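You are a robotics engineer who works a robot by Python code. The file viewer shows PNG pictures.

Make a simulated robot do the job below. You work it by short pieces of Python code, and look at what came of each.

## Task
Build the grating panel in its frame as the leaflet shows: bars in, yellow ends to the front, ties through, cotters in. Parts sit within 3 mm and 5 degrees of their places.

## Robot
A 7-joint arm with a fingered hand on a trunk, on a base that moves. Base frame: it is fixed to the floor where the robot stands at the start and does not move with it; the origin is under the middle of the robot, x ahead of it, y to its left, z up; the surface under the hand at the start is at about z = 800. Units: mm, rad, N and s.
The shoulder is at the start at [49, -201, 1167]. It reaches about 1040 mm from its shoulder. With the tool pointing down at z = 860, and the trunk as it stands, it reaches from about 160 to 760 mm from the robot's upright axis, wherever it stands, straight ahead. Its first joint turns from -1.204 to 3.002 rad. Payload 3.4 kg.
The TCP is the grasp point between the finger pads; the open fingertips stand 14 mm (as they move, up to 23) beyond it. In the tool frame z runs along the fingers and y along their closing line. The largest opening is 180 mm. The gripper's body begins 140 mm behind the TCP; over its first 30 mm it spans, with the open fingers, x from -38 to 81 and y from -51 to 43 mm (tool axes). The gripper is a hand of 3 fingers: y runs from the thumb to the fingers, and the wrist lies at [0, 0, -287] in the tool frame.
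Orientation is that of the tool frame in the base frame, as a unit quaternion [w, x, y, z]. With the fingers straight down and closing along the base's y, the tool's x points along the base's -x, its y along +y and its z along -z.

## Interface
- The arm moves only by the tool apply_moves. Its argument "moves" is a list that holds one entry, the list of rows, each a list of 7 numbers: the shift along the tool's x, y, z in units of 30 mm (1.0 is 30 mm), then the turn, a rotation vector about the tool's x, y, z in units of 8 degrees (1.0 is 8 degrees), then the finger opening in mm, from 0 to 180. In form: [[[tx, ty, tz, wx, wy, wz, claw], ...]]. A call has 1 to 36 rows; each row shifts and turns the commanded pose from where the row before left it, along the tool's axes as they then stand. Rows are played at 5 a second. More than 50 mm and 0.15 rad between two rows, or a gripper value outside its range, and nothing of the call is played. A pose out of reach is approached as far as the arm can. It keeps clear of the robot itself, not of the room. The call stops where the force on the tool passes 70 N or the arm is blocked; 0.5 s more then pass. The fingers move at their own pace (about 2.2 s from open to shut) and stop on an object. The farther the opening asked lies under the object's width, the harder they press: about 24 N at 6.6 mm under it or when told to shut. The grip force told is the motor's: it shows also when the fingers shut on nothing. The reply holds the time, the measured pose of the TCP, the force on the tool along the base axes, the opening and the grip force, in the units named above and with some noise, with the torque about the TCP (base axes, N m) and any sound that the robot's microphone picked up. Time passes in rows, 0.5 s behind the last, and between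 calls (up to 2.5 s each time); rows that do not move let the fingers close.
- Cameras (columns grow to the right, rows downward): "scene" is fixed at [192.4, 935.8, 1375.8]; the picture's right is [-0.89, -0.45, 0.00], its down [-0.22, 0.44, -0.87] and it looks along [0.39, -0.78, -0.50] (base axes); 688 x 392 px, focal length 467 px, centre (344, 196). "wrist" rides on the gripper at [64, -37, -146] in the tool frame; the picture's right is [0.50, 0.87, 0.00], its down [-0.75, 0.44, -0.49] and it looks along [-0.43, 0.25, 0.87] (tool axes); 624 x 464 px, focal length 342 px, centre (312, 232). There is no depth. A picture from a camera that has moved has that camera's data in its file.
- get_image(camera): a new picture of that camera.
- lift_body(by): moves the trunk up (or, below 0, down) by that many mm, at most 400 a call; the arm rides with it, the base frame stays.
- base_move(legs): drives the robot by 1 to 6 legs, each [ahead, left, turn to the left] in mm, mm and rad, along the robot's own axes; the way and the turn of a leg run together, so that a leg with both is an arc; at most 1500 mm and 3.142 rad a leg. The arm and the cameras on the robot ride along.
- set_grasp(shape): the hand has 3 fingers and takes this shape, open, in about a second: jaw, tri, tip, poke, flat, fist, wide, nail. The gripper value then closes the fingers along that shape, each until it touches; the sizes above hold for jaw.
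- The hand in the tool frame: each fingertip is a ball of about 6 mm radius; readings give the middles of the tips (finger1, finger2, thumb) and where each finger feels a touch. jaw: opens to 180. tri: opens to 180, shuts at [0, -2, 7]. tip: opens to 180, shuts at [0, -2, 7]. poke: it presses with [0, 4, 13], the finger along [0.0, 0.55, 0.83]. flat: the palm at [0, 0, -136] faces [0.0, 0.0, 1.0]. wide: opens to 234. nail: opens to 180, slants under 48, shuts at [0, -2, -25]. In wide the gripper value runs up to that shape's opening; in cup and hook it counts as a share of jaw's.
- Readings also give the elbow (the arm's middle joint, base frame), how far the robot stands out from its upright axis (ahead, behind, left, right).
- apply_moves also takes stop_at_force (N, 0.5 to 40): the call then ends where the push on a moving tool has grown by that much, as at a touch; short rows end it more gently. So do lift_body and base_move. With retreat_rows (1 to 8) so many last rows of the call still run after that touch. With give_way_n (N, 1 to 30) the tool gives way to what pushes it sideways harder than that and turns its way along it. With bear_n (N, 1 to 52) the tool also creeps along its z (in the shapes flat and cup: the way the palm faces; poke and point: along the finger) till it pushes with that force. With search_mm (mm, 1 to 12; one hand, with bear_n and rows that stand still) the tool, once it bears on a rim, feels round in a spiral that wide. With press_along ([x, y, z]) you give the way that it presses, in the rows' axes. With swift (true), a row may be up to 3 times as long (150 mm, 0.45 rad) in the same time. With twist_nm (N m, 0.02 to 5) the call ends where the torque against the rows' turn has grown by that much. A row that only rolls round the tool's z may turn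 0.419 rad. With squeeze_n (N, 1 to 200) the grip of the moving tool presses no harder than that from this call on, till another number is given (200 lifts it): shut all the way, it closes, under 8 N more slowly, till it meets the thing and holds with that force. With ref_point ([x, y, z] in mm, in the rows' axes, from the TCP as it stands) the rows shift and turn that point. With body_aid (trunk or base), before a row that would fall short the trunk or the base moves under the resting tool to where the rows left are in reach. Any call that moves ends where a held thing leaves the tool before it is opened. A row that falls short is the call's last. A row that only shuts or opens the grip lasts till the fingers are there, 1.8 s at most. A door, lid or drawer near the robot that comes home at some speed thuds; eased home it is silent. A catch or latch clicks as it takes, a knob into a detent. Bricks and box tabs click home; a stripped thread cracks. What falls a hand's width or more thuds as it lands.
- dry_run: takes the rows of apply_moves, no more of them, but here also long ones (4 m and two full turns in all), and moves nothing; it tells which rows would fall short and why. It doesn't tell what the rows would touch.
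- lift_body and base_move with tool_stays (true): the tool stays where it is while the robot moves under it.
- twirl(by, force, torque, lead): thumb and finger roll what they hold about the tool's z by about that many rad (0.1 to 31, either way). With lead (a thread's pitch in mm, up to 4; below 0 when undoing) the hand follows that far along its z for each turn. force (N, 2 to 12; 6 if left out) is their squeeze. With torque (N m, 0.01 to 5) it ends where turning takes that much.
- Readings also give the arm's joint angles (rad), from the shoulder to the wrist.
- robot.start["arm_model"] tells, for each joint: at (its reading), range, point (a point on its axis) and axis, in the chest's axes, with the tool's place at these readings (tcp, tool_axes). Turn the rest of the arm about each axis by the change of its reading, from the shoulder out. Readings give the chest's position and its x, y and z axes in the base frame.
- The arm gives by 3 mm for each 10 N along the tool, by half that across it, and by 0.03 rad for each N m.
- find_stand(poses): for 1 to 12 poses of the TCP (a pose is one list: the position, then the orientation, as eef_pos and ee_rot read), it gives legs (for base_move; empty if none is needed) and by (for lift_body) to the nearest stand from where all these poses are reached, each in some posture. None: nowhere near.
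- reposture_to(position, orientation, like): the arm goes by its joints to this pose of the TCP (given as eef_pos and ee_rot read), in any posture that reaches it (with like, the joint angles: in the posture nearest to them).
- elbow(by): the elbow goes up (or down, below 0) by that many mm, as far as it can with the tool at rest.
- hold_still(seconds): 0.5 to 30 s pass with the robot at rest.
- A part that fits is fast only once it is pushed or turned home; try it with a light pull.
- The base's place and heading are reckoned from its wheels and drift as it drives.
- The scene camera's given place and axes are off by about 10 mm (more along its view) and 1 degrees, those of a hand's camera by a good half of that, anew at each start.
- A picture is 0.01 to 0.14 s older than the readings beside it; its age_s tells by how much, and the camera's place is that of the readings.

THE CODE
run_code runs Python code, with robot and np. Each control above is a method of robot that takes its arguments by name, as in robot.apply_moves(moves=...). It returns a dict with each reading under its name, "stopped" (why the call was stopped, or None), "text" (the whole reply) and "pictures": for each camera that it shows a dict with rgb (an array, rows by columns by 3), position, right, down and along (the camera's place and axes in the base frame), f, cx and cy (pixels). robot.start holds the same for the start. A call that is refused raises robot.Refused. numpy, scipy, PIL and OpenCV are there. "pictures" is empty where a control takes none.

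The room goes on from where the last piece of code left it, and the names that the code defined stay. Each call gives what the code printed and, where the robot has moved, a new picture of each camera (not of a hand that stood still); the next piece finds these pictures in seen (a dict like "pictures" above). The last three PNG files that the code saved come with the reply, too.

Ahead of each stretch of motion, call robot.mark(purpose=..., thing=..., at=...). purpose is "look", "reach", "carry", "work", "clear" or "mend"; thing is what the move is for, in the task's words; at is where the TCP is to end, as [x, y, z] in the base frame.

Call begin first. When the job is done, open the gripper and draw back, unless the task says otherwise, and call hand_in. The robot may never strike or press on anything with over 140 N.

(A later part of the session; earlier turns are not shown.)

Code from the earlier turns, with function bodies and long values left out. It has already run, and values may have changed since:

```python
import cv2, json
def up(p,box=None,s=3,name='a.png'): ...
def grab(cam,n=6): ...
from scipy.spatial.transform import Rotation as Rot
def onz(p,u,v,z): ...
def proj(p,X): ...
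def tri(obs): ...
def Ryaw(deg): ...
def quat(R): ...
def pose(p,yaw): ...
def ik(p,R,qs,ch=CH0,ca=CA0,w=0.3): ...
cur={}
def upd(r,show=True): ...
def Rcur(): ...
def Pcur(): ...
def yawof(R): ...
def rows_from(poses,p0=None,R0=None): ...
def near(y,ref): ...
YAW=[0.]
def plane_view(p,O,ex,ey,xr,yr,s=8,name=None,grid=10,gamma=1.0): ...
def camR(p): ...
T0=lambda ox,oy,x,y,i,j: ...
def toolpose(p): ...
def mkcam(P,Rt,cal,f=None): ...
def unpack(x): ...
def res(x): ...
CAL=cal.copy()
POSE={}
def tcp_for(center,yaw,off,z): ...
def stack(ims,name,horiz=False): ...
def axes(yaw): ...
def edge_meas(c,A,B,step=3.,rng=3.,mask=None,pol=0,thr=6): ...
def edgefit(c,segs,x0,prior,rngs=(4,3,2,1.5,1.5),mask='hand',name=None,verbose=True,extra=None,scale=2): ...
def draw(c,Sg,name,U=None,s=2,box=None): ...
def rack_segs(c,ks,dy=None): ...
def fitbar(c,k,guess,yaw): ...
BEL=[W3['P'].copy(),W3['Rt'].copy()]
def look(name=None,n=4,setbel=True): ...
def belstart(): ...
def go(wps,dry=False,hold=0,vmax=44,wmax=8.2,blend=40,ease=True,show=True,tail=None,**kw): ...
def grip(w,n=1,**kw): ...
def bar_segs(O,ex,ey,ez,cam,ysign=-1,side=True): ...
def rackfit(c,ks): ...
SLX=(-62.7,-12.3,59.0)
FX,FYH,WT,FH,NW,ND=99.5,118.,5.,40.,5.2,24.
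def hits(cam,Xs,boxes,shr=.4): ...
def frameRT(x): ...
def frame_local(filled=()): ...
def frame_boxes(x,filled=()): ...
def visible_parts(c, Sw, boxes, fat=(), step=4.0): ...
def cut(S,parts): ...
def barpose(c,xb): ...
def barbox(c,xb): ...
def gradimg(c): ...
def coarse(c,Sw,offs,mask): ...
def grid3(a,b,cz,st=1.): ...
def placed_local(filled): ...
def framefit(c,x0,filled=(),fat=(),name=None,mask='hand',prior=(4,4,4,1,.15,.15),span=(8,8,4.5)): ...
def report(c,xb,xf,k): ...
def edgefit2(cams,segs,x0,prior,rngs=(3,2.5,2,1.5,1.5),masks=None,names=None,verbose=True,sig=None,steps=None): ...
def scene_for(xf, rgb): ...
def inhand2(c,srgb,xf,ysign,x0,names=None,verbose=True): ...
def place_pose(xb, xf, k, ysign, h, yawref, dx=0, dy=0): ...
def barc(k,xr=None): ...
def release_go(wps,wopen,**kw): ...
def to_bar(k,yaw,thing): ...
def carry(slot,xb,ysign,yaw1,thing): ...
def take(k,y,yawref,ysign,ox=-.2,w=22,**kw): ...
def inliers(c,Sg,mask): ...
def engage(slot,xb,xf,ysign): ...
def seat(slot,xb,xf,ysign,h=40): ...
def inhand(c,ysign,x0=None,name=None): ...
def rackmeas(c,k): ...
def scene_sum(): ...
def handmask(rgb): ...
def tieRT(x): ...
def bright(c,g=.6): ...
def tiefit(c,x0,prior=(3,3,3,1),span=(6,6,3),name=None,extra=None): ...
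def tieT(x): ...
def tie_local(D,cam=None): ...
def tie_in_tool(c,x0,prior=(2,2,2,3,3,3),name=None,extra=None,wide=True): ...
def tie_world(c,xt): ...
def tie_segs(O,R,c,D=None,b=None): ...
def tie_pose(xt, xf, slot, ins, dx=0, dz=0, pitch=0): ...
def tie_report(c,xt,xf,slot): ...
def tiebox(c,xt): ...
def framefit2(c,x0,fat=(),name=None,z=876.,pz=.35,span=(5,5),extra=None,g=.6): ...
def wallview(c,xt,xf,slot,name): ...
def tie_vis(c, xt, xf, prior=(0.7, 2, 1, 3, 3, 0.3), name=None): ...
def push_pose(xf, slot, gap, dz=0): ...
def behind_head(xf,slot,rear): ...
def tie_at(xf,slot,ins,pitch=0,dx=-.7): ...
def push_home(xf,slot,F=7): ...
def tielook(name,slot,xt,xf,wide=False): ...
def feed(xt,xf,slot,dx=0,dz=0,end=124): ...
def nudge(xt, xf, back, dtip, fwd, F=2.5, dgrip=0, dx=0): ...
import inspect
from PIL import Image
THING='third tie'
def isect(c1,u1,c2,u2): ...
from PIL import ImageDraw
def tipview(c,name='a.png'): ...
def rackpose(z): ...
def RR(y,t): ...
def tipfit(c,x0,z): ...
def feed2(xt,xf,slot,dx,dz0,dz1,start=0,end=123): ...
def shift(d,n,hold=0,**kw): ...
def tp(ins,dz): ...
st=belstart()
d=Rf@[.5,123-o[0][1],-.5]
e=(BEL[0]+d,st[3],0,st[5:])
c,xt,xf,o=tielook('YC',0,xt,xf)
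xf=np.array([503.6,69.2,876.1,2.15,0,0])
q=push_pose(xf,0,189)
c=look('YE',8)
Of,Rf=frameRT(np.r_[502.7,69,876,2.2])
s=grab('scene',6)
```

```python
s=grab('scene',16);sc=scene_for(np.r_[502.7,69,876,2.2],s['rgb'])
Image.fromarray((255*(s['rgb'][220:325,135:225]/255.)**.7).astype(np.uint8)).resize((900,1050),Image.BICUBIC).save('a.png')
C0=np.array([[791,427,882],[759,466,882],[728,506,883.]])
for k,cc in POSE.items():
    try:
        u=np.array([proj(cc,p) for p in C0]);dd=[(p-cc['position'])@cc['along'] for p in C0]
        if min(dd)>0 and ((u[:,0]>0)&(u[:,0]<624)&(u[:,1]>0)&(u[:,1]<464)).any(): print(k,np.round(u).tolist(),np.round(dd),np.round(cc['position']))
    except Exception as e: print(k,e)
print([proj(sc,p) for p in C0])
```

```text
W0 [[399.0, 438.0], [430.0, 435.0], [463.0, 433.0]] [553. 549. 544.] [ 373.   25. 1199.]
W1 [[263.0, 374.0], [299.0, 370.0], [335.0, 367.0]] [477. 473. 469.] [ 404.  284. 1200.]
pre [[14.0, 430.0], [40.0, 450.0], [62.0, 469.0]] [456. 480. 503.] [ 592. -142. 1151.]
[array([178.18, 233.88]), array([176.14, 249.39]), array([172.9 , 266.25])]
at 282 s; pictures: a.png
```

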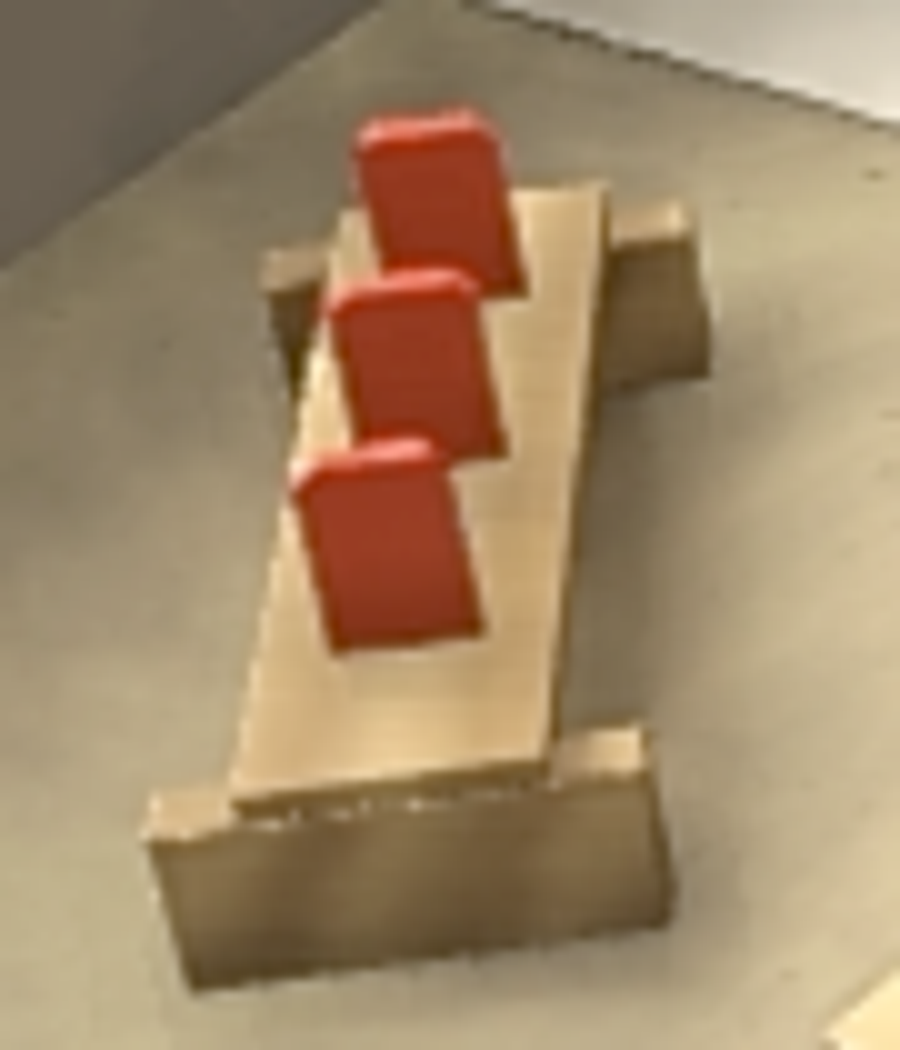

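```python
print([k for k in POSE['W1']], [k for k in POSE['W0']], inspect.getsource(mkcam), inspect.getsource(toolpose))
a=Image.fromarray(POSE['W1']['rgb'][325:425,220:380]).resize((1280,800),Image.BICUBIC);a.save('a.png')
a=Image.fromarray(POSE['W0']['rgb'][394:464,360:510]).resize((1200,560),Image.BICUBIC);a.save('b.png')
Image.fromarray((255*(s['rgb'][150:235,215:305]/255.)**.8).astype(np.uint8)).resize((1080,1020),Image.BICUBIC).save('c.png')
```

```text
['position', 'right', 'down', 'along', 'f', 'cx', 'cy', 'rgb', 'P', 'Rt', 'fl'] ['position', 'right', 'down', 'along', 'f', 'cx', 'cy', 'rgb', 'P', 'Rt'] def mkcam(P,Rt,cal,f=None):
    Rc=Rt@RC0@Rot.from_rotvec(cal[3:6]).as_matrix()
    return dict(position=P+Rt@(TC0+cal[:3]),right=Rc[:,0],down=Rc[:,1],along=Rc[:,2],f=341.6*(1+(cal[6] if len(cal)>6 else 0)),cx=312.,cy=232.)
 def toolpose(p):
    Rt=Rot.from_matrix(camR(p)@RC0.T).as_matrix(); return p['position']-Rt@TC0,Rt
at 282 s; pictures: a.png, b.png, c.png
```

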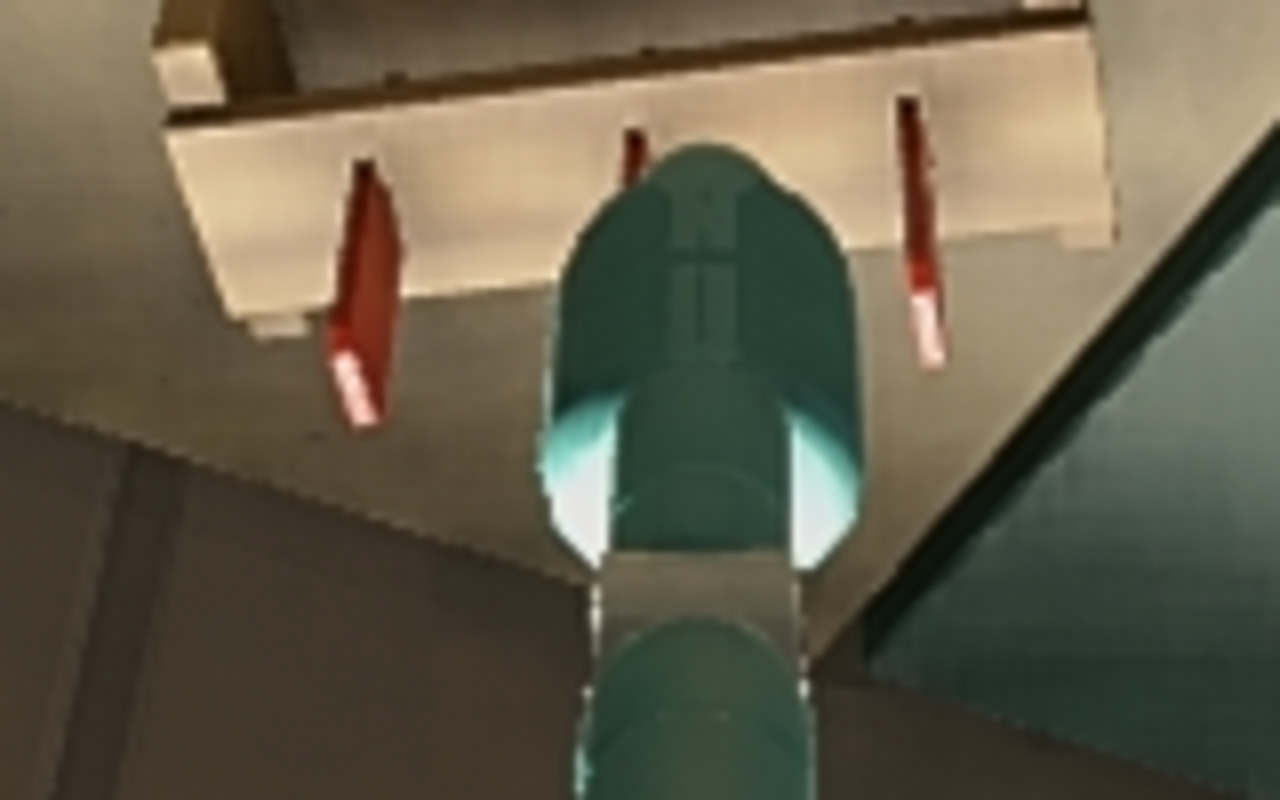

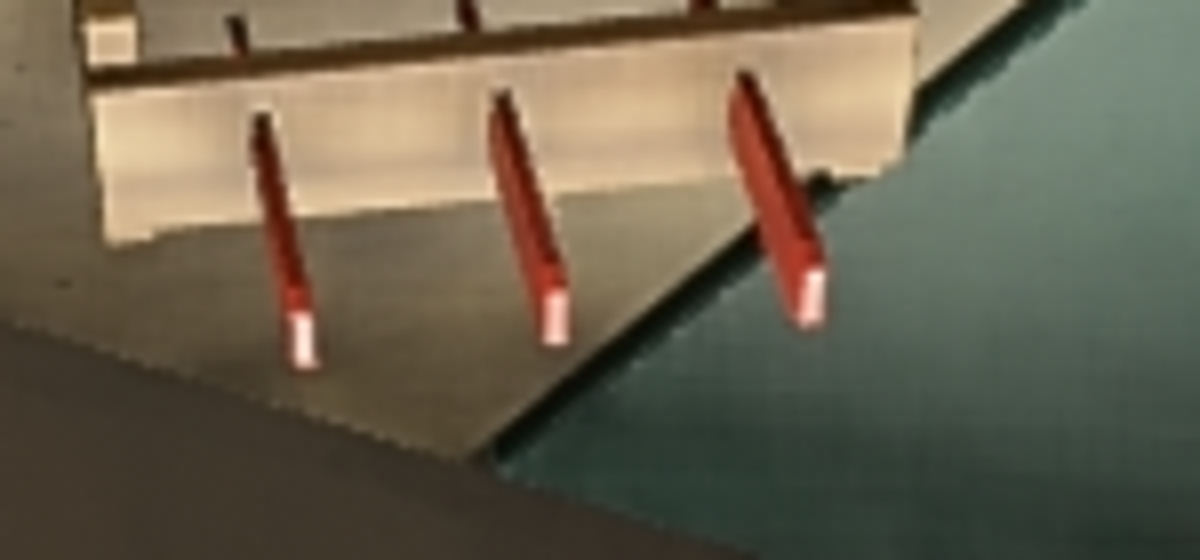

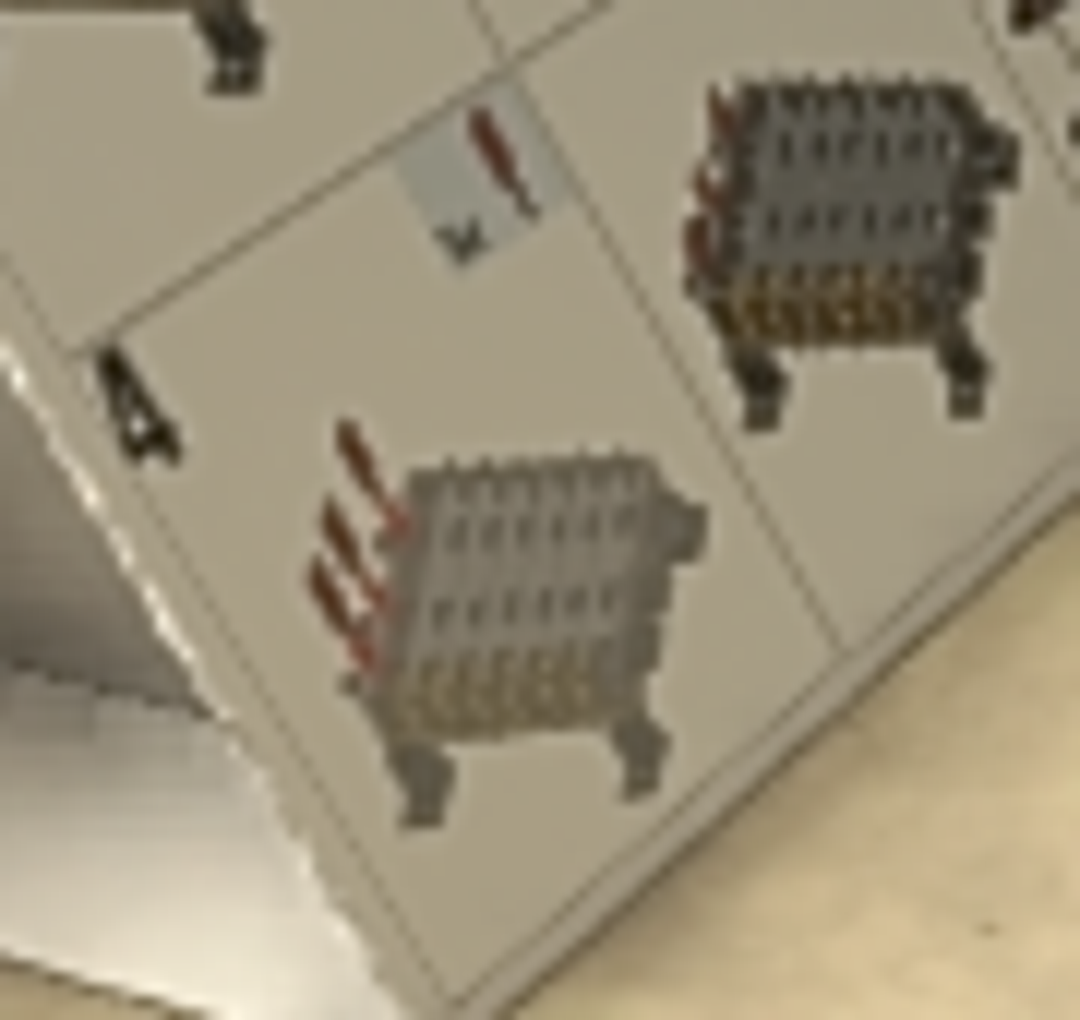

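```python
w0=mkcam(POSE['W0']['P'],POSE['W0']['Rt'],CAL);w1=mkcam(POSE['W1']['P'],POSE['W1']['Rt'],CAL)
S=lambda u,v:(sc,135+u/10,220+v/10);A=lambda u,v:(w0,360+u/8,394+v/8);Bw=lambda u,v:(w1,220+u/8,325+v/8)
tops=[tri([S(425,122),A(303,338),Bw(355,387)]),tri([S(402,281),A(555,317)]),tri([S(368,452),A(810,295),Bw(928,328)])]
bots=[tri([S(527,295),A(262,115),Bw(363,162)]),tri([S(507,457),A(502,93),Bw(634,130)]),tri([S(484,633),A(743,73),Bw(908,98)])]
for t in tops+bots: print(t)
print(onz(sc,135+33.3,220+65.5,bots[2][0][2]),onz(sc,135+48.4,220+63.3,bots[2][0][2]))
for z in (800,):
    print('bench foot',onz(sc,135+19,220+98.8,800),onz(sc,135+67,220+92,800),onz(sc,135+70.8,220+37.5,800))
    print('table front edge',[onz(sc,u,v,800) for u,v in ((381,391),(440,270),(499,131))],'left edge',[onz(sc,u,v,800) for u,v in ((60,302),(150,345),(240,390))])
    print('leaflet',onz(sc,251,238,800),onz(sc,181,219,800),onz(sc,337,163,800))
Of,Rf=frameRT(np.r_[502.7,69,876,2.2])
H=[Of+Rf@[x,FYH+3,-16] for x in SLX];print(H)
print(cur['text'])
```

```text
(array([791.2 , 426.62, 881.67]), [np.float64(1.9), np.float64(1.9), np.float64(1.6)])
(array([760.63, 464.86, 881.33]), [np.float64(1.3), np.float64(1.5)])
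(array([728.87, 506.01, 881.47]), [np.float64(1.8), np.float64(2.0), np.float64(1.5)])
(array([781.92, 419.33, 840.95]), [np.float64(1.3), np.float64(1.5), np.float64(1.0)])
(array([750.32, 459.21, 840.77]), [np.float64(1.3), np.float64(1.4), np.float64(1.1)])
(array([719.01, 498.84, 840.88]), [np.float64(1.4), np.float64(1.4), np.float64(1.4)])
[741.81 512.99 840.88] [722.4  496.85 840.88]
bench foot [742.22 556.12 800.  ] [679.69 506.83 800.  ] [778.67 381.55 800.  ]
table front edge [array([338.5 , 517.54, 800.  ]), array([339.89, 208.84, 800.  ]), array([ 369.74, -593.68,  800.  ])] left edge [array([924.33, 599.9 , 800.  ]), array([703.86, 602.08, 800.  ]), array([522.43, 606.61, 800.  ])]
leaflet [737.67 283.79 800.  ] [927.76 292.75 800.  ] [ 740.96 -133.62  800.  ]
[array([435.4, 187.5, 860. ]), array([485.76, 189.44, 860.  ]), array([557.01, 192.18, 860.  ])]
clock: 282.4
eef_pos: [445.2, -94.7, 860.0]
ee_rot: [-0.222, 0.847, -0.465, -0.132]
force: [0.3, -3.9, 0.2]
torque: [-0.04, 0.0, 0.04]
gripper_width: 0.0
grip_force: 15.0
shape: jaw
fingertips: [[5.0, 1.5, 7.0], [-3.0, 3.4, 6.9], [0.6, -3.7, 7.1]]
joint angles: [1.4, 0.942, -1.477, 2.323, -1.641, 1.087, 0.77]
elbow: [408.9, -586.4, 1103.0]
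joints allow a turn about the tool's z of: [2.269, -3.665]
trunk travel left (down, up): [-275.0, 268.0]
robot x, y, heading: [117.6, -95.3, -0.009]
stands out: [445.0, 268.0, 258.0, 570.0]
chest position: [148.6, -97.9, 1168.9]
chest axes: [[0.9951, -0.004, -0.0988], [0.0045, 1.0, 0.0054], [0.0988, -0.0059, 0.9951]]
stopped in row 34: the force on the tool changed by as much as was asked; the commanded pose now lies on the row's line, as far along as the tool got
at 282 s; pictures: none, as the robot has not moved
```

```python
print('right front leg foot',onz(sc,452,319,0),onz(sc,460,316,0))
ims=[]
for k in ('Y1','YD','YE','V1'):
    cc=dict(POSE[k]);cc['rgb']=bright(cc)['rgb'].astype(np.uint8)
    ims.append(np.array(plane_view(cc,np.array([0,0,0.]),np.array([0,-1.,0]),np.array([-1.,0,0]),(-1100,300),(-600,500),.45,None,grid=100)))
Image.fromarray(np.vstack([np.hstack(ims[:2]),np.hstack(ims[2:])])).save('a.png')
ps=[pose(np.array(p),y) for p,y in (((791,427,880),218),((729,506,880),218),((791,427,950),218),((435,188,900),182),((557,192,900),182),((435,188,950),182))]
print(robot.find_stand(poses=ps)['text'])
```

```text
right front leg foot [ 413.73 -518.22    0.  ] [ 388.64 -549.71    0.  ]
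legs: [[75.0, 225.0, 0.0], [0.0, 0.0, 0.524]]
by: -100.0
at 282 s; pictures: scene, wrist, a.png
```

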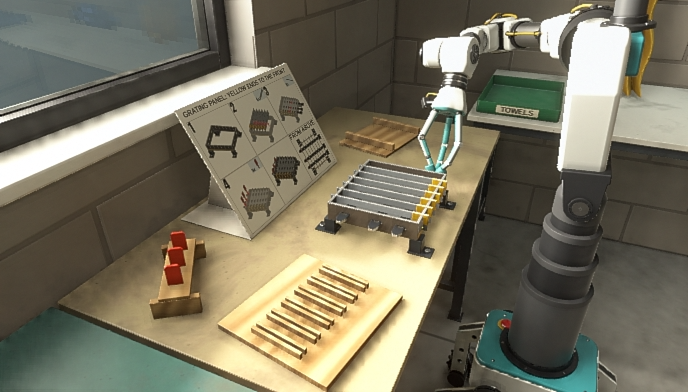

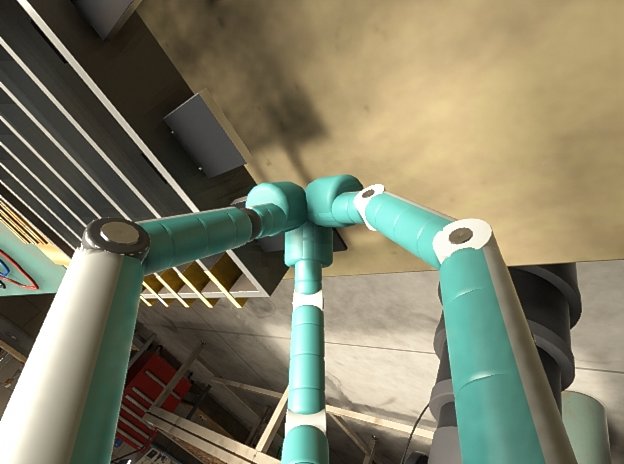

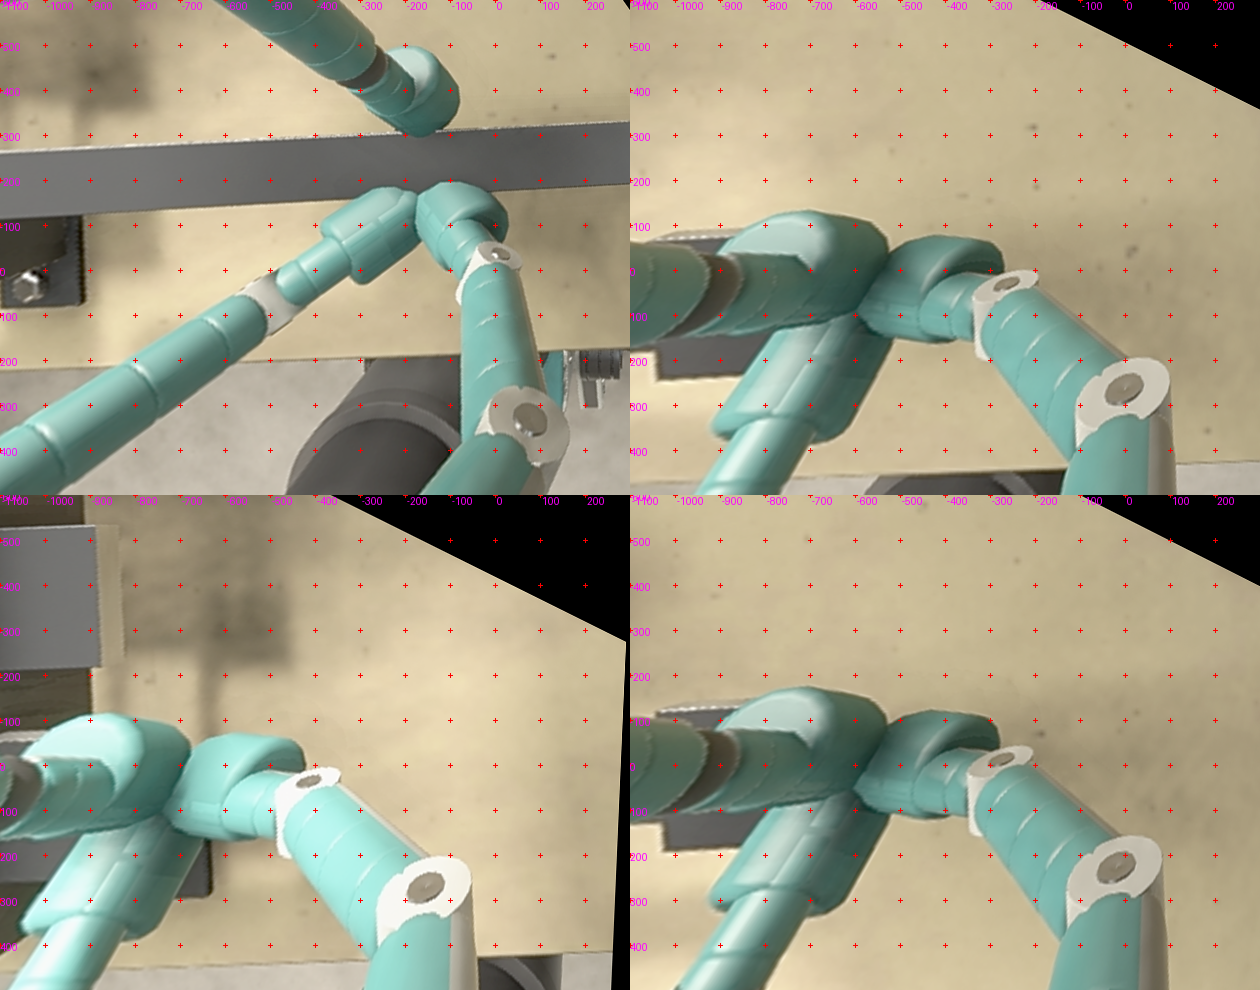

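```python
ch=np.array(cur['chest position']);ca=np.array(cur['chest axes']).T;b=np.array(cur['robot x, y, heading']);q=np.array(cur['joint angles'])
def at_stand(x,y,h):
    Rz=Rot.from_euler('Z',h-b[2]).as_matrix();return Rz@(ch-[b[0],b[1],0])+[x,y,0],Rz@ca
for stnd in ((40,290,.35),(55,270,.35),(60,380,.1)):
    c2,a2=at_stand(*stnd);print(stnd)
    for p,y in (((791,427,881),218),((729,506,881),218),((791,427,945),218),((435,188,900),182),((557,192,900),182),((435,188,950),182)):
        print(p,ik(np.array(p,float),Ryaw(y),np.array([1.65,.8,-1.6,1.6,-1.6,1.5,0]),c2,a2))
```

```text
(40, 290, 0.35)
(791, 427, 881) (array([ 1.67,  0.28, -1.58,  0.6 , -1.56,  1.57, -1.56]), np.float64(0.0023710092071767873))
(729, 506, 881) (array([ 1.67,  0.19, -1.58,  0.72, -1.56,  1.57, -1.36]), np.float64(0.0018380462320516891))
(791, 427, 945) (array([ 1.75,  0.27, -1.57,  0.57, -1.55,  1.66, -1.57]), np.float64(0.0025271133306405454))
(435, 188, 900) (array([ 1.71,  1.27, -1.56,  2.33, -1.52,  1.61, -0.19]), np.float64(0.0003892742137764193))
(557, 192, 900) (array([ 1.71,  1.18, -1.57,  1.96, -1.54,  1.61, -0.47]), np.float64(0.0002993883640084238))
(435, 188, 950) (array([ 1.79,  1.26, -1.48,  2.31, -1.41,  1.7 , -0.19]), np.float64(0.0003694969667636511))
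(55, 270, 0.35)
(791, 427, 881) (array([ 1.67,  0.26, -1.58,  0.64, -1.56,  1.57, -1.51]), np.float64(0.002180848027492603))
(729, 506, 881) (array([ 1.67,  0.16, -1.58,  0.72, -1.56,  1.57, -1.32]), np.float64(0.0018110984683799099))
(791, 427, 945) (array([ 1.75,  0.25, -1.57,  0.61, -1.55,  1.66, -1.52]), np.float64(0.0023119783245013348))
(435, 188, 900) (array([ 1.72,  1.2 , -1.56,  2.35, -1.52,  1.6 , -0.1 ]), np.float64(0.00035852690976952443))
(557, 192, 900) (array([ 1.71,  1.14, -1.57,  1.99, -1.54,  1.6 , -0.4 ]), np.float64(0.00027330559572027346))
(435, 188, 950) (array([ 1.79,  1.19, -1.49,  2.33, -1.4 ,  1.69, -0.09]), np.float64(0.00034236264716055244))
(60, 380, 0.1)
(791, 427, 881) (array([ 1.67,  0.14, -1.58,  0.62, -1.56,  1.57, -1.65]), np.float64(0.002409497647719616))
(729, 506, 881) (array([ 1.67,  0.09, -1.58,  0.8 , -1.56,  1.57, -1.41]), np.float64(0.0016591926266721255))
(791, 427, 945) (array([ 1.75,  0.13, -1.56,  0.59, -1.54,  1.66, -1.67]), np.float64(0.002557238912709246))
(435, 188, 900) (array([ 1.71,  1.24, -1.56,  2.28, -1.53,  1.61, -0.46]), np.float64(0.00042285763687260484))
(557, 192, 900) (array([ 1.71,  1.07, -1.57,  1.9 , -1.54,  1.6 , -0.68]), np.float64(0.0003314631650492531))
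(435, 188, 950) (array([ 1.78,  1.22, -1.48,  2.26, -1.42,  1.7 , -0.46]), np.float64(0.00040171642732587546))
at 282 s; pictures: none, as the robot has not moved
```

```python
THING='first cotter'
p=BEL[0].copy();st=belstart()
robot.mark(purpose='clear',thing='third tie',at=[505.,-115.,955.])
wps=[(p+[0,-22,26],st[3],0,st[5:]*.85),((505,-115,955),175,24,(0,0,0))]
r=go(wps,vmax=24,blend=25)
robot.mark(purpose='reach',thing=THING,at=[729.,506.,882.])
r=upd(robot.base_move(legs=[[0,383,.359]]));BEL[0]=Pcur();BEL[1]=Rcur();YAW[0]=near(yawof(Rcur()),195)
print(cur['robot x, y, heading'],cur['stands out'])
c=look('Z0',8)
```

```text
t 285.0 pos [506.9, -116.9, 953.8] yaw 174.73 tilt [-0.45  0.14] F [-0.3, 0.5, 1.3] T [0.0, -0.01, 0.01] w 24.1 gf 0.0 stop None
    fingertips: [[16.1, 9.4, 7.2], [-16.4, 8.8, 7.3], [0.6, -18.1, 7.4]] | joint angles: [1.761, 0.552, -1.464, 2.03, -1.428, 1.674, 0.007] | joints allow a turn about the tool's z of: [2.967, -2.967]
t 287.6 pos [424.1, 399.9, 953.9] yaw -164.71 tilt [-0.37  0.18] F [-0.5, -0.1, 0.4] T [0.0, -0.01, 0.01] w 24.2 gf 0.0 stop None
    fingertips: [[16.1, 9.4, 7.2], [-16.4, 8.8, 7.3], [0.6, -18.1, 7.4]] | joint angles: [1.761, 0.559, -1.463, 2.033, -1.426, 1.674, 0.003]
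[52.8, 286.6, 0.357] [497.0, 266.0, 267.0, 450.0]
cam TCP [423.84 399.27 954.43] yaw -164.76 tilt [-0.45  0.09] minus belief [-0.26 -0.63  0.53] [-0.09  0.08 -0.04]
at 288 s; pictures: scene, wrist
```

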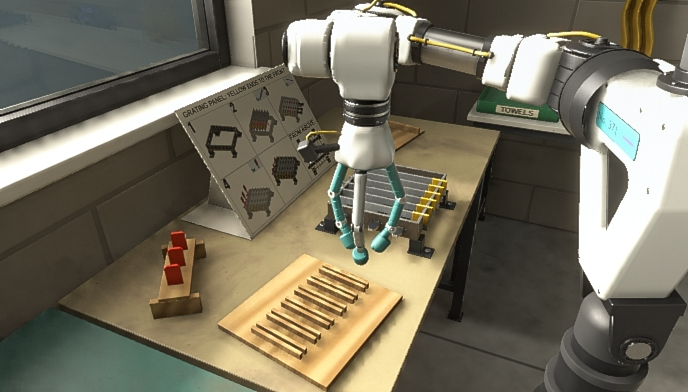

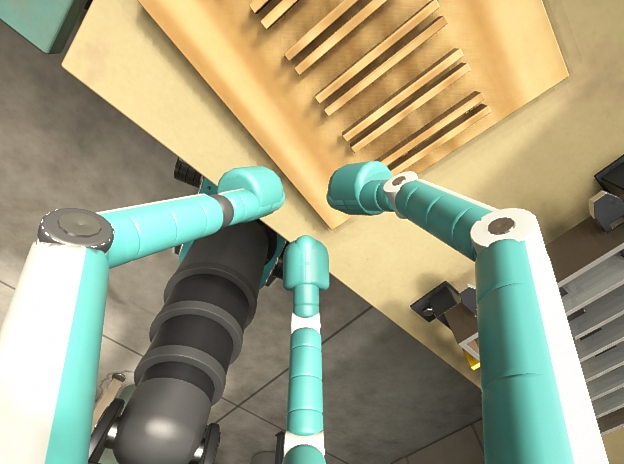

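```python
CT=[np.array([791.5,426.7,881.5]),np.array([760.3,465.8,881.5]),np.array([728.9,506,881.5])];YC_=218.3
P=tcp_for(CT[0],YC_,(0,-3),912)
robot.mark(purpose='reach',thing=THING,at=[float(P[0]),float(P[1]),882.])
print(belstart())
wps=[(P+[-40,0,22],YC_-3,24,(0,0,0)),(P,YC_,24,(0,0,0))]
go(wps,dry=True,vmax=36,blend=30)
r=go(wps,vmax=36,blend=30)
c=look('Z1',8)
up(c,(120,60,520,400),3,'a.png')
```

```text
[423.84 399.27 954.43 195.24  24.     0.09   0.45  -0.  ]
13 rows
every row is in reach
fingertips at the last pose, as now bent (base frame): [[811.0, 430.0, 905.0], [786.0, 410.0, 905.0], [782.0, 441.0, 905.0]]
t 290.6 pos [792.7, 427.5, 913.5] yaw -141.83 tilt [-0.14 -0.29] F [0.7, 0.6, -0.4] T [0.01, -0.01, 0.03] w 24.2 gf 0.1 stop None
    fingertips: [[16.1, 9.4, 7.2], [-16.4, 8.8, 7.3], [0.6, -18.1, 7.4]] | joint angles: [1.7, 0.318, -1.506, 0.707, -1.614, 1.642, -1.491] | joints allow a turn about the tool's z of: [4.538, -1.396]
cam TCP [793.75 427.39 913.04] yaw -141.97 tilt [-0.02 -0.11] minus belief [0.39 3.04 1.04] [-0.11  0.02 -0.27]
at 291 s; pictures: scene, wrist, a.png
```

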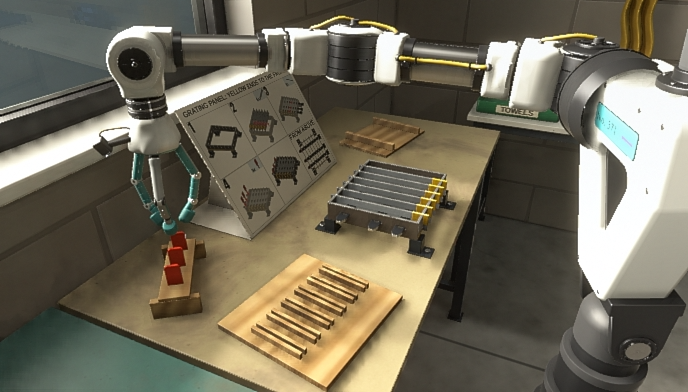

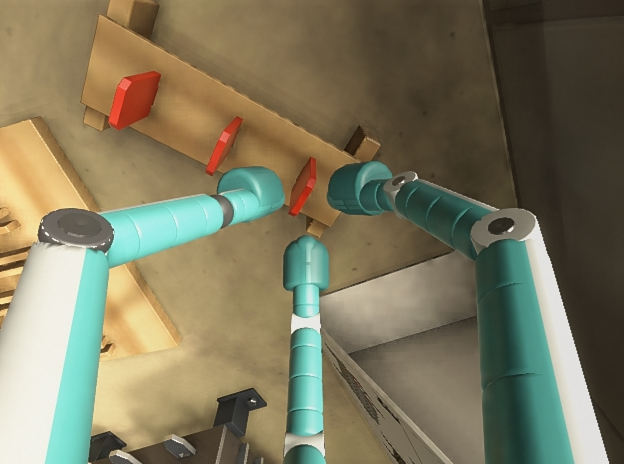

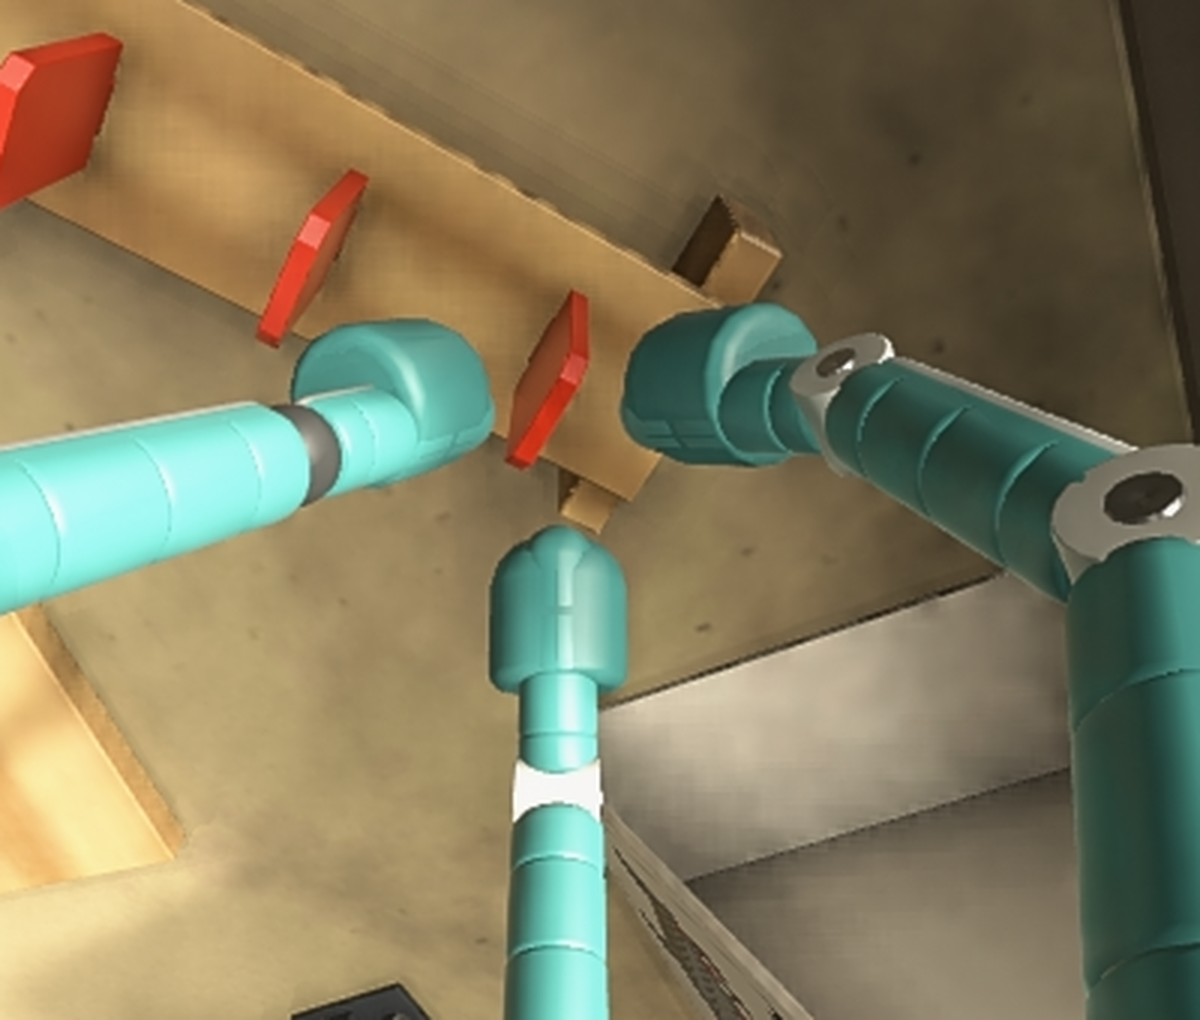

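```python
from scipy.spatial import ConvexHull
from scipy.optimize import least_squares
CD=dict(W=24.,H=40.,T=4.,ch=4.)
def cotRT(x):
    # origin: top centre; axes: u along the width, n across, z up
    return np.array(x[:3],float),Rot.from_euler('ZYX',[x[3],x[4] if len(x)>4 else 0,x[5] if len(x)>5 else 0],degrees=True).as_matrix()
def headV(D):
    w,h,t,k=D['W']/2,D['H'],D['T']/2,D['ch']
    return np.array([[a,s*t,b] for s in (-1,1) for a,b in ((-w+k,0),(w-k,0),(w,-k),(w,-h),(-w,-h),(-w,-k))])
def redness(rgb):
    f=rgb.astype(float);return (f[...,0]-1.55*f[...,1])/(f[...,0]+25)
def red_contours(rgb,lev=.14,s=4):
    m=cv2.resize(redness(rgb).astype(np.float32),None,fx=s,fy=s,interpolation=cv2.INTER_LINEAR)
    cs,_=cv2.findContours((m>lev).astype(np.uint8),cv2.RETR_EXTERNAL,cv2.CHAIN_APPROX_NONE)
    return [(q[:,0]+.5)/s for q in cs if len(q)>60]
def hull_dist(U,pts):
    h=ConvexHull(U);return (pts@h.equations[:,:2].T+h.equations[:,2]).max(1)
cs=red_contours(c['rgb']);print([(len(q),q.mean(0).round()) for q in cs])
def nearest(cs,u): return min(cs,key=lambda q:np.linalg.norm(q.mean(0)-u))
Q=[nearest(cs,proj(c,t-[0,0,20]))[::2] for t in CT]
def res(v):
    D=dict(W=v[0],H=v[1],T=v[2],ch=v[3]);o=[]
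    for i in range(3):
        O,R=cotRT(np.r_[v[5+3*i:7+3*i],v[4],v[7+3*i]]);o.append(hull_dist(proj(c,O+headV(D)@R.T),Q[i]))
    o.append([(v[4]-881.5)/1.,(np.linalg.norm(v[5:7]-v[11:13])-100)/.3])
    return np.concatenate(o)
v0=np.r_[24,40,4,4,881.5,np.concatenate([[t[0],t[1],38.3] for t in CT])]
f=least_squares(res,v0,loss='soft_l1',f_scale=.4);print(f.x.round(2),np.median(abs(f.fun)))
v=f.x;CD=dict(W=v[0],H=v[1],T=v[2],ch=v[3]);CX=[np.r_[v[5+3*i:7+3*i],v[4],v[7+3*i]] for i in range(3)]
def drawcot(c,polys,name,box,s=5):
    im=Image.fromarray(bright(c)['rgb'].astype(np.uint8)).crop(box).resize(((box[2]-box[0])*s,(box[3]-box[1])*s),Image.BICUBIC);d=ImageDraw.Draw(im)
    for V in polys:
        U=proj(c,V);h=ConvexHull(U);pp=[tuple((U[i]-box[:2])*s) for i in list(h.vertices)+[h.vertices[0]]];d.line(pp,fill=(0,0,255))
    im.save(name)
drawcot(c,[cotRT(x)[0]+headV(CD)@cotRT(x)[1].T for x in CX],'a.png',(95,55,345,235))
print(c['Rt'].T@(CX[0][:3]-c['P']))
```

```text
[(526, array([304., 187.])), (548, array([224., 146.])), (657, array([134.,  99.]))]
[ 25.59  41.11   3.6    4.68 885.76 790.79 426.76  40.16 759.27 466.32  37.39 728.19 504.83  39.17] 0.20073292746062066
[-2.68 -1.36 27.28]
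at 291 s; pictures: a.png
```

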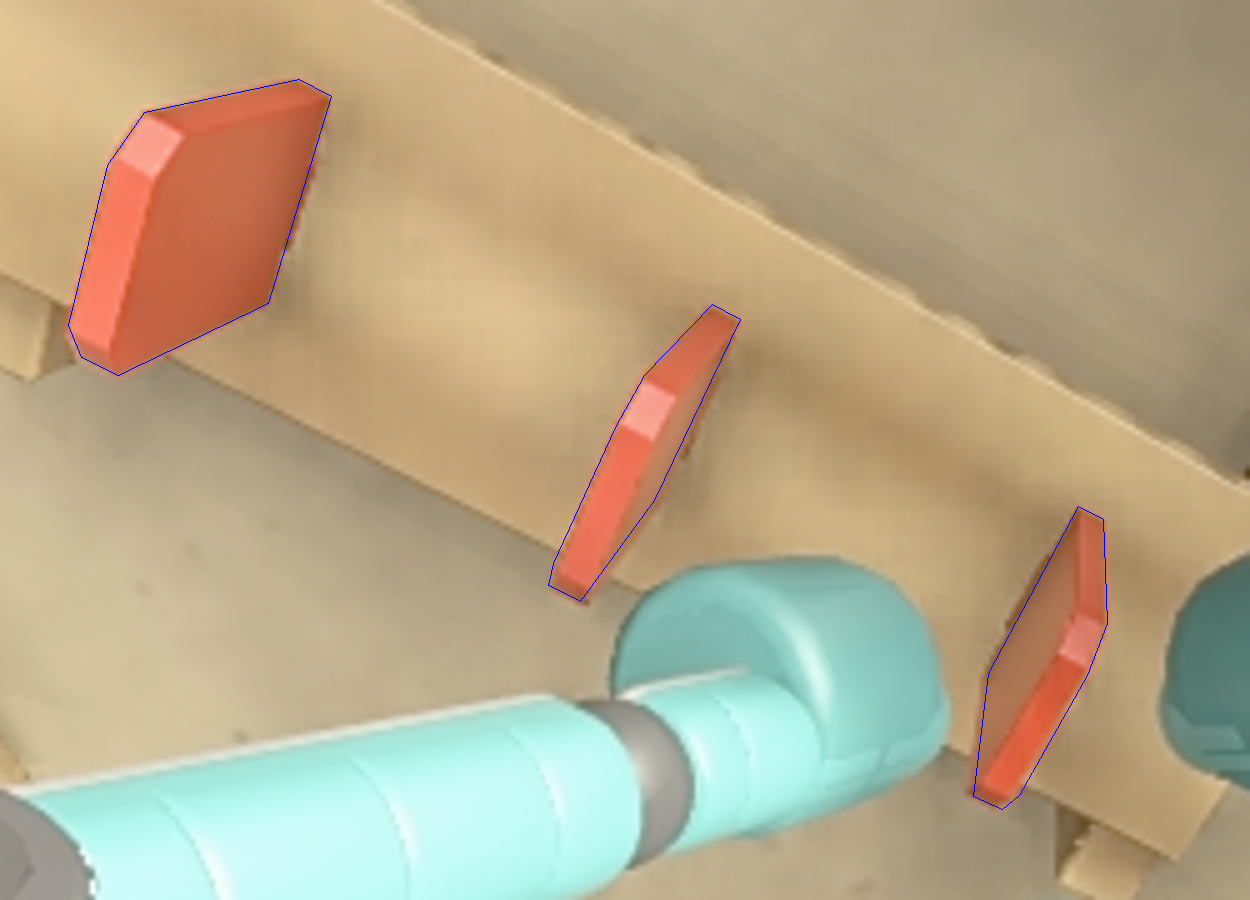

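```python
def res(v):
    D=dict(W=v[0],H=v[1],T=v[2],ch=v[3]);o=[]
    for i in range(3):
        O,R=cotRT(np.r_[v[5+3*i:7+3*i],v[4],v[7+3*i]]);o.append(hull_dist(proj(c,O+headV(D)@R.T),Q[i]))
    o.append([(v[4]-882.5)/.02])
    return np.concatenate(o)
f=least_squares(res,v,loss='soft_l1',f_scale=.4);v=f.x;print(v.round(2))
CD=dict(W=v[0],H=v[1],T=v[2],ch=v[3]);CX=[np.r_[v[5+3*i:7+3*i],v[4],v[7+3*i]] for i in range(3)]
Yc=CX[0][3]+179
P=tcp_for(CX[0][:3],Yc,(-.8,-2.8),880);print(P)
robot.mark(purpose='reach',thing=THING,at=[float(v) for v in P])
r=go([(P+[0,0,20],Yc,20,(0,0,0)),(P,Yc,20,(0,0,0))],vmax=8,blend=6,hold=1)
c=look('Z2',8)
up(c,(120,60,520,400),3,'a.png')
```

```text
[ 26.08  41.93   3.66   4.78 882.5  790.15 425.42  40.15 758.02 465.75  37.4  726.34 505.    39.17]
[792.54 423.76 880.  ]
t 292.8 pos [792.1, 421.9, 880.0] yaw -140.74 tilt [0.11 0.04] F [-1.1, -0.3, 0.5] T [-0.01, -0.02, -0.01] w 20.1 gf 0.0 stop None
    fingertips: [[14.3, 8.1, 6.9], [-14.2, 7.6, 6.5], [0.1, -16.5, 7.6]] | joint angles: [1.656, 0.339, -1.513, 0.74, -1.623, 1.597, -1.501] | joints allow a turn about the tool's z of: [4.538, -1.396]
cam TCP [791.58 423.03 879.54] yaw -140.76 tilt [-0.03 -0.1 ] minus belief [-0.95 -0.72 -0.46] [-0.1   0.03  0.09]
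at 293 s; pictures: scene, wrist, a.png
```

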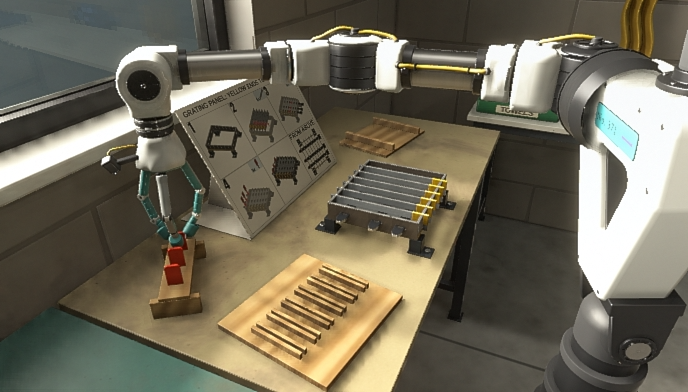

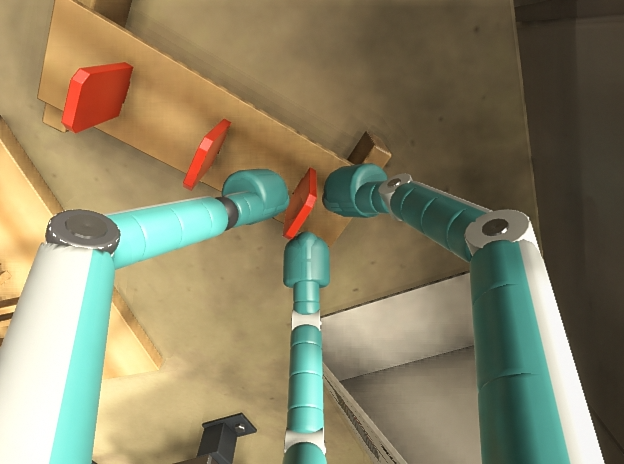

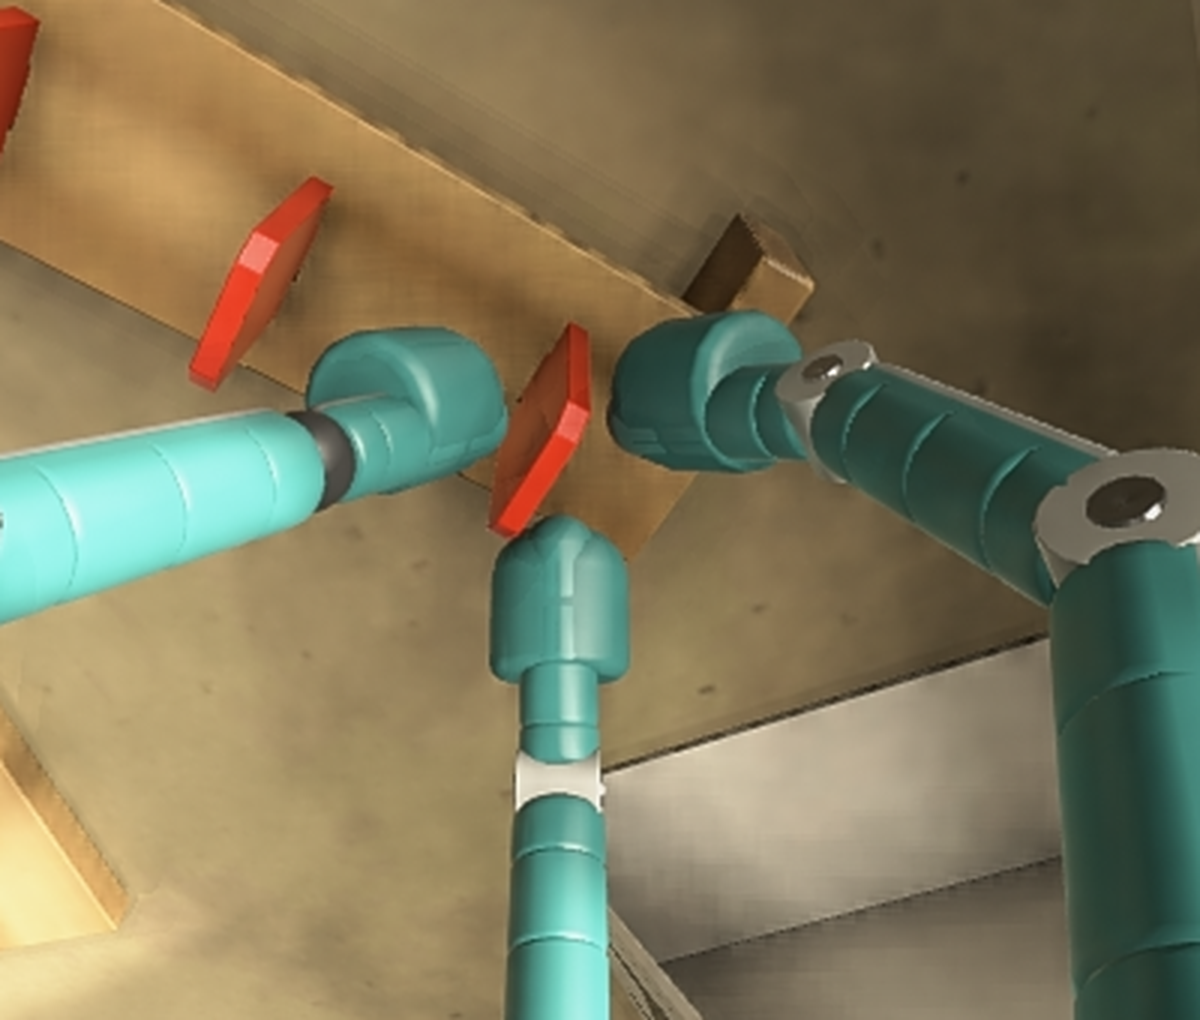

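```python
cs=red_contours(c['rgb']);Q2=[nearest(cs,proj(c,t[:3]-[0,0,20]))[::2] for t in CX];c1=POSE['Z1']
def res2(v):
    D=dict(W=v[0],H=v[1],T=v[2],ch=v[3]);o=[]
    for i in range(3):
        O,R=cotRT(np.r_[v[5+3*i:7+3*i],v[4],v[7+3*i]]);V=O+headV(D)@R.T
        o.append(hull_dist(proj(c1,V+v[14:17]),Q[i]));o.append(hull_dist(proj(c,V),Q2[i]))
    o.append(v[14:17]/[1,1,.05]*.4-[0,0,0])
    return np.concatenate(o)
f=least_squares(res2,np.r_[v[:14],0,0,0],loss='soft_l1',f_scale=.4);w=f.x;print(w.round(2),np.median(abs(f.fun)))
print(c['Rt'].T@(np.r_[w[5:7],w[4]]-c['P']))
```

```text
[ 25.91  41.25   3.84   4.52 882.72 789.31 425.46  40.33 757.38 465.62  37.8  725.76 504.87  39.     0.87   0.13  -0.  ] 0.2073286717909184
[-0.23 -3.32 -3.18]
at 293 s; pictures: none, as the robot has not moved
```

```python
CD=dict(W=w[0],H=w[1],T=w[2],ch=w[3]);CX=[np.r_[w[5+3*i:7+3*i],w[4],w[7+3*i]] for i in range(3)]
r=grip(0,4,squeeze_n=14)
c=look('Z3',8)
up(c,(200,110,420,300),5,'a.png')
s=grab('scene',6);Image.fromarray((255*(s['rgb'][200:320,130:230]/255.)**.7).astype(np.uint8)).resize((800,960),Image.BICUBIC).save('b.png')
```

```text
t 294.4 pos [792.1, 422.2, 879.8] yaw -140.74 tilt [ 0.04 -0.11] F [0.0, 0.2, -0.9] T [0.0, 0.0, -0.01] w 4.3 gf 13.9 stop None
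    mean force: [-0.12, 0.05, -0.13] | fingertips: [[4.7, 3.4, 6.9], [-3.6, 2.1, 6.5], [-0.9, -8.3, 5.7]] | touch: [-, -, [0.3, -5.2, 6.5]] | joint angles: [1.655, 0.339, -1.513, 0.74, -1.623, 1.597, -1.501] | joints allow a turn about the tool's z of: [4.538, -1.396]
cam TCP [791.45 423.19 879.37] yaw -140.75 tilt [-0.05 -0.12] minus belief [-0.14  0.16 -0.17] [-0.02  0.02  0.01]
at 294 s; pictures: scene, wrist, a.png, b.png
```

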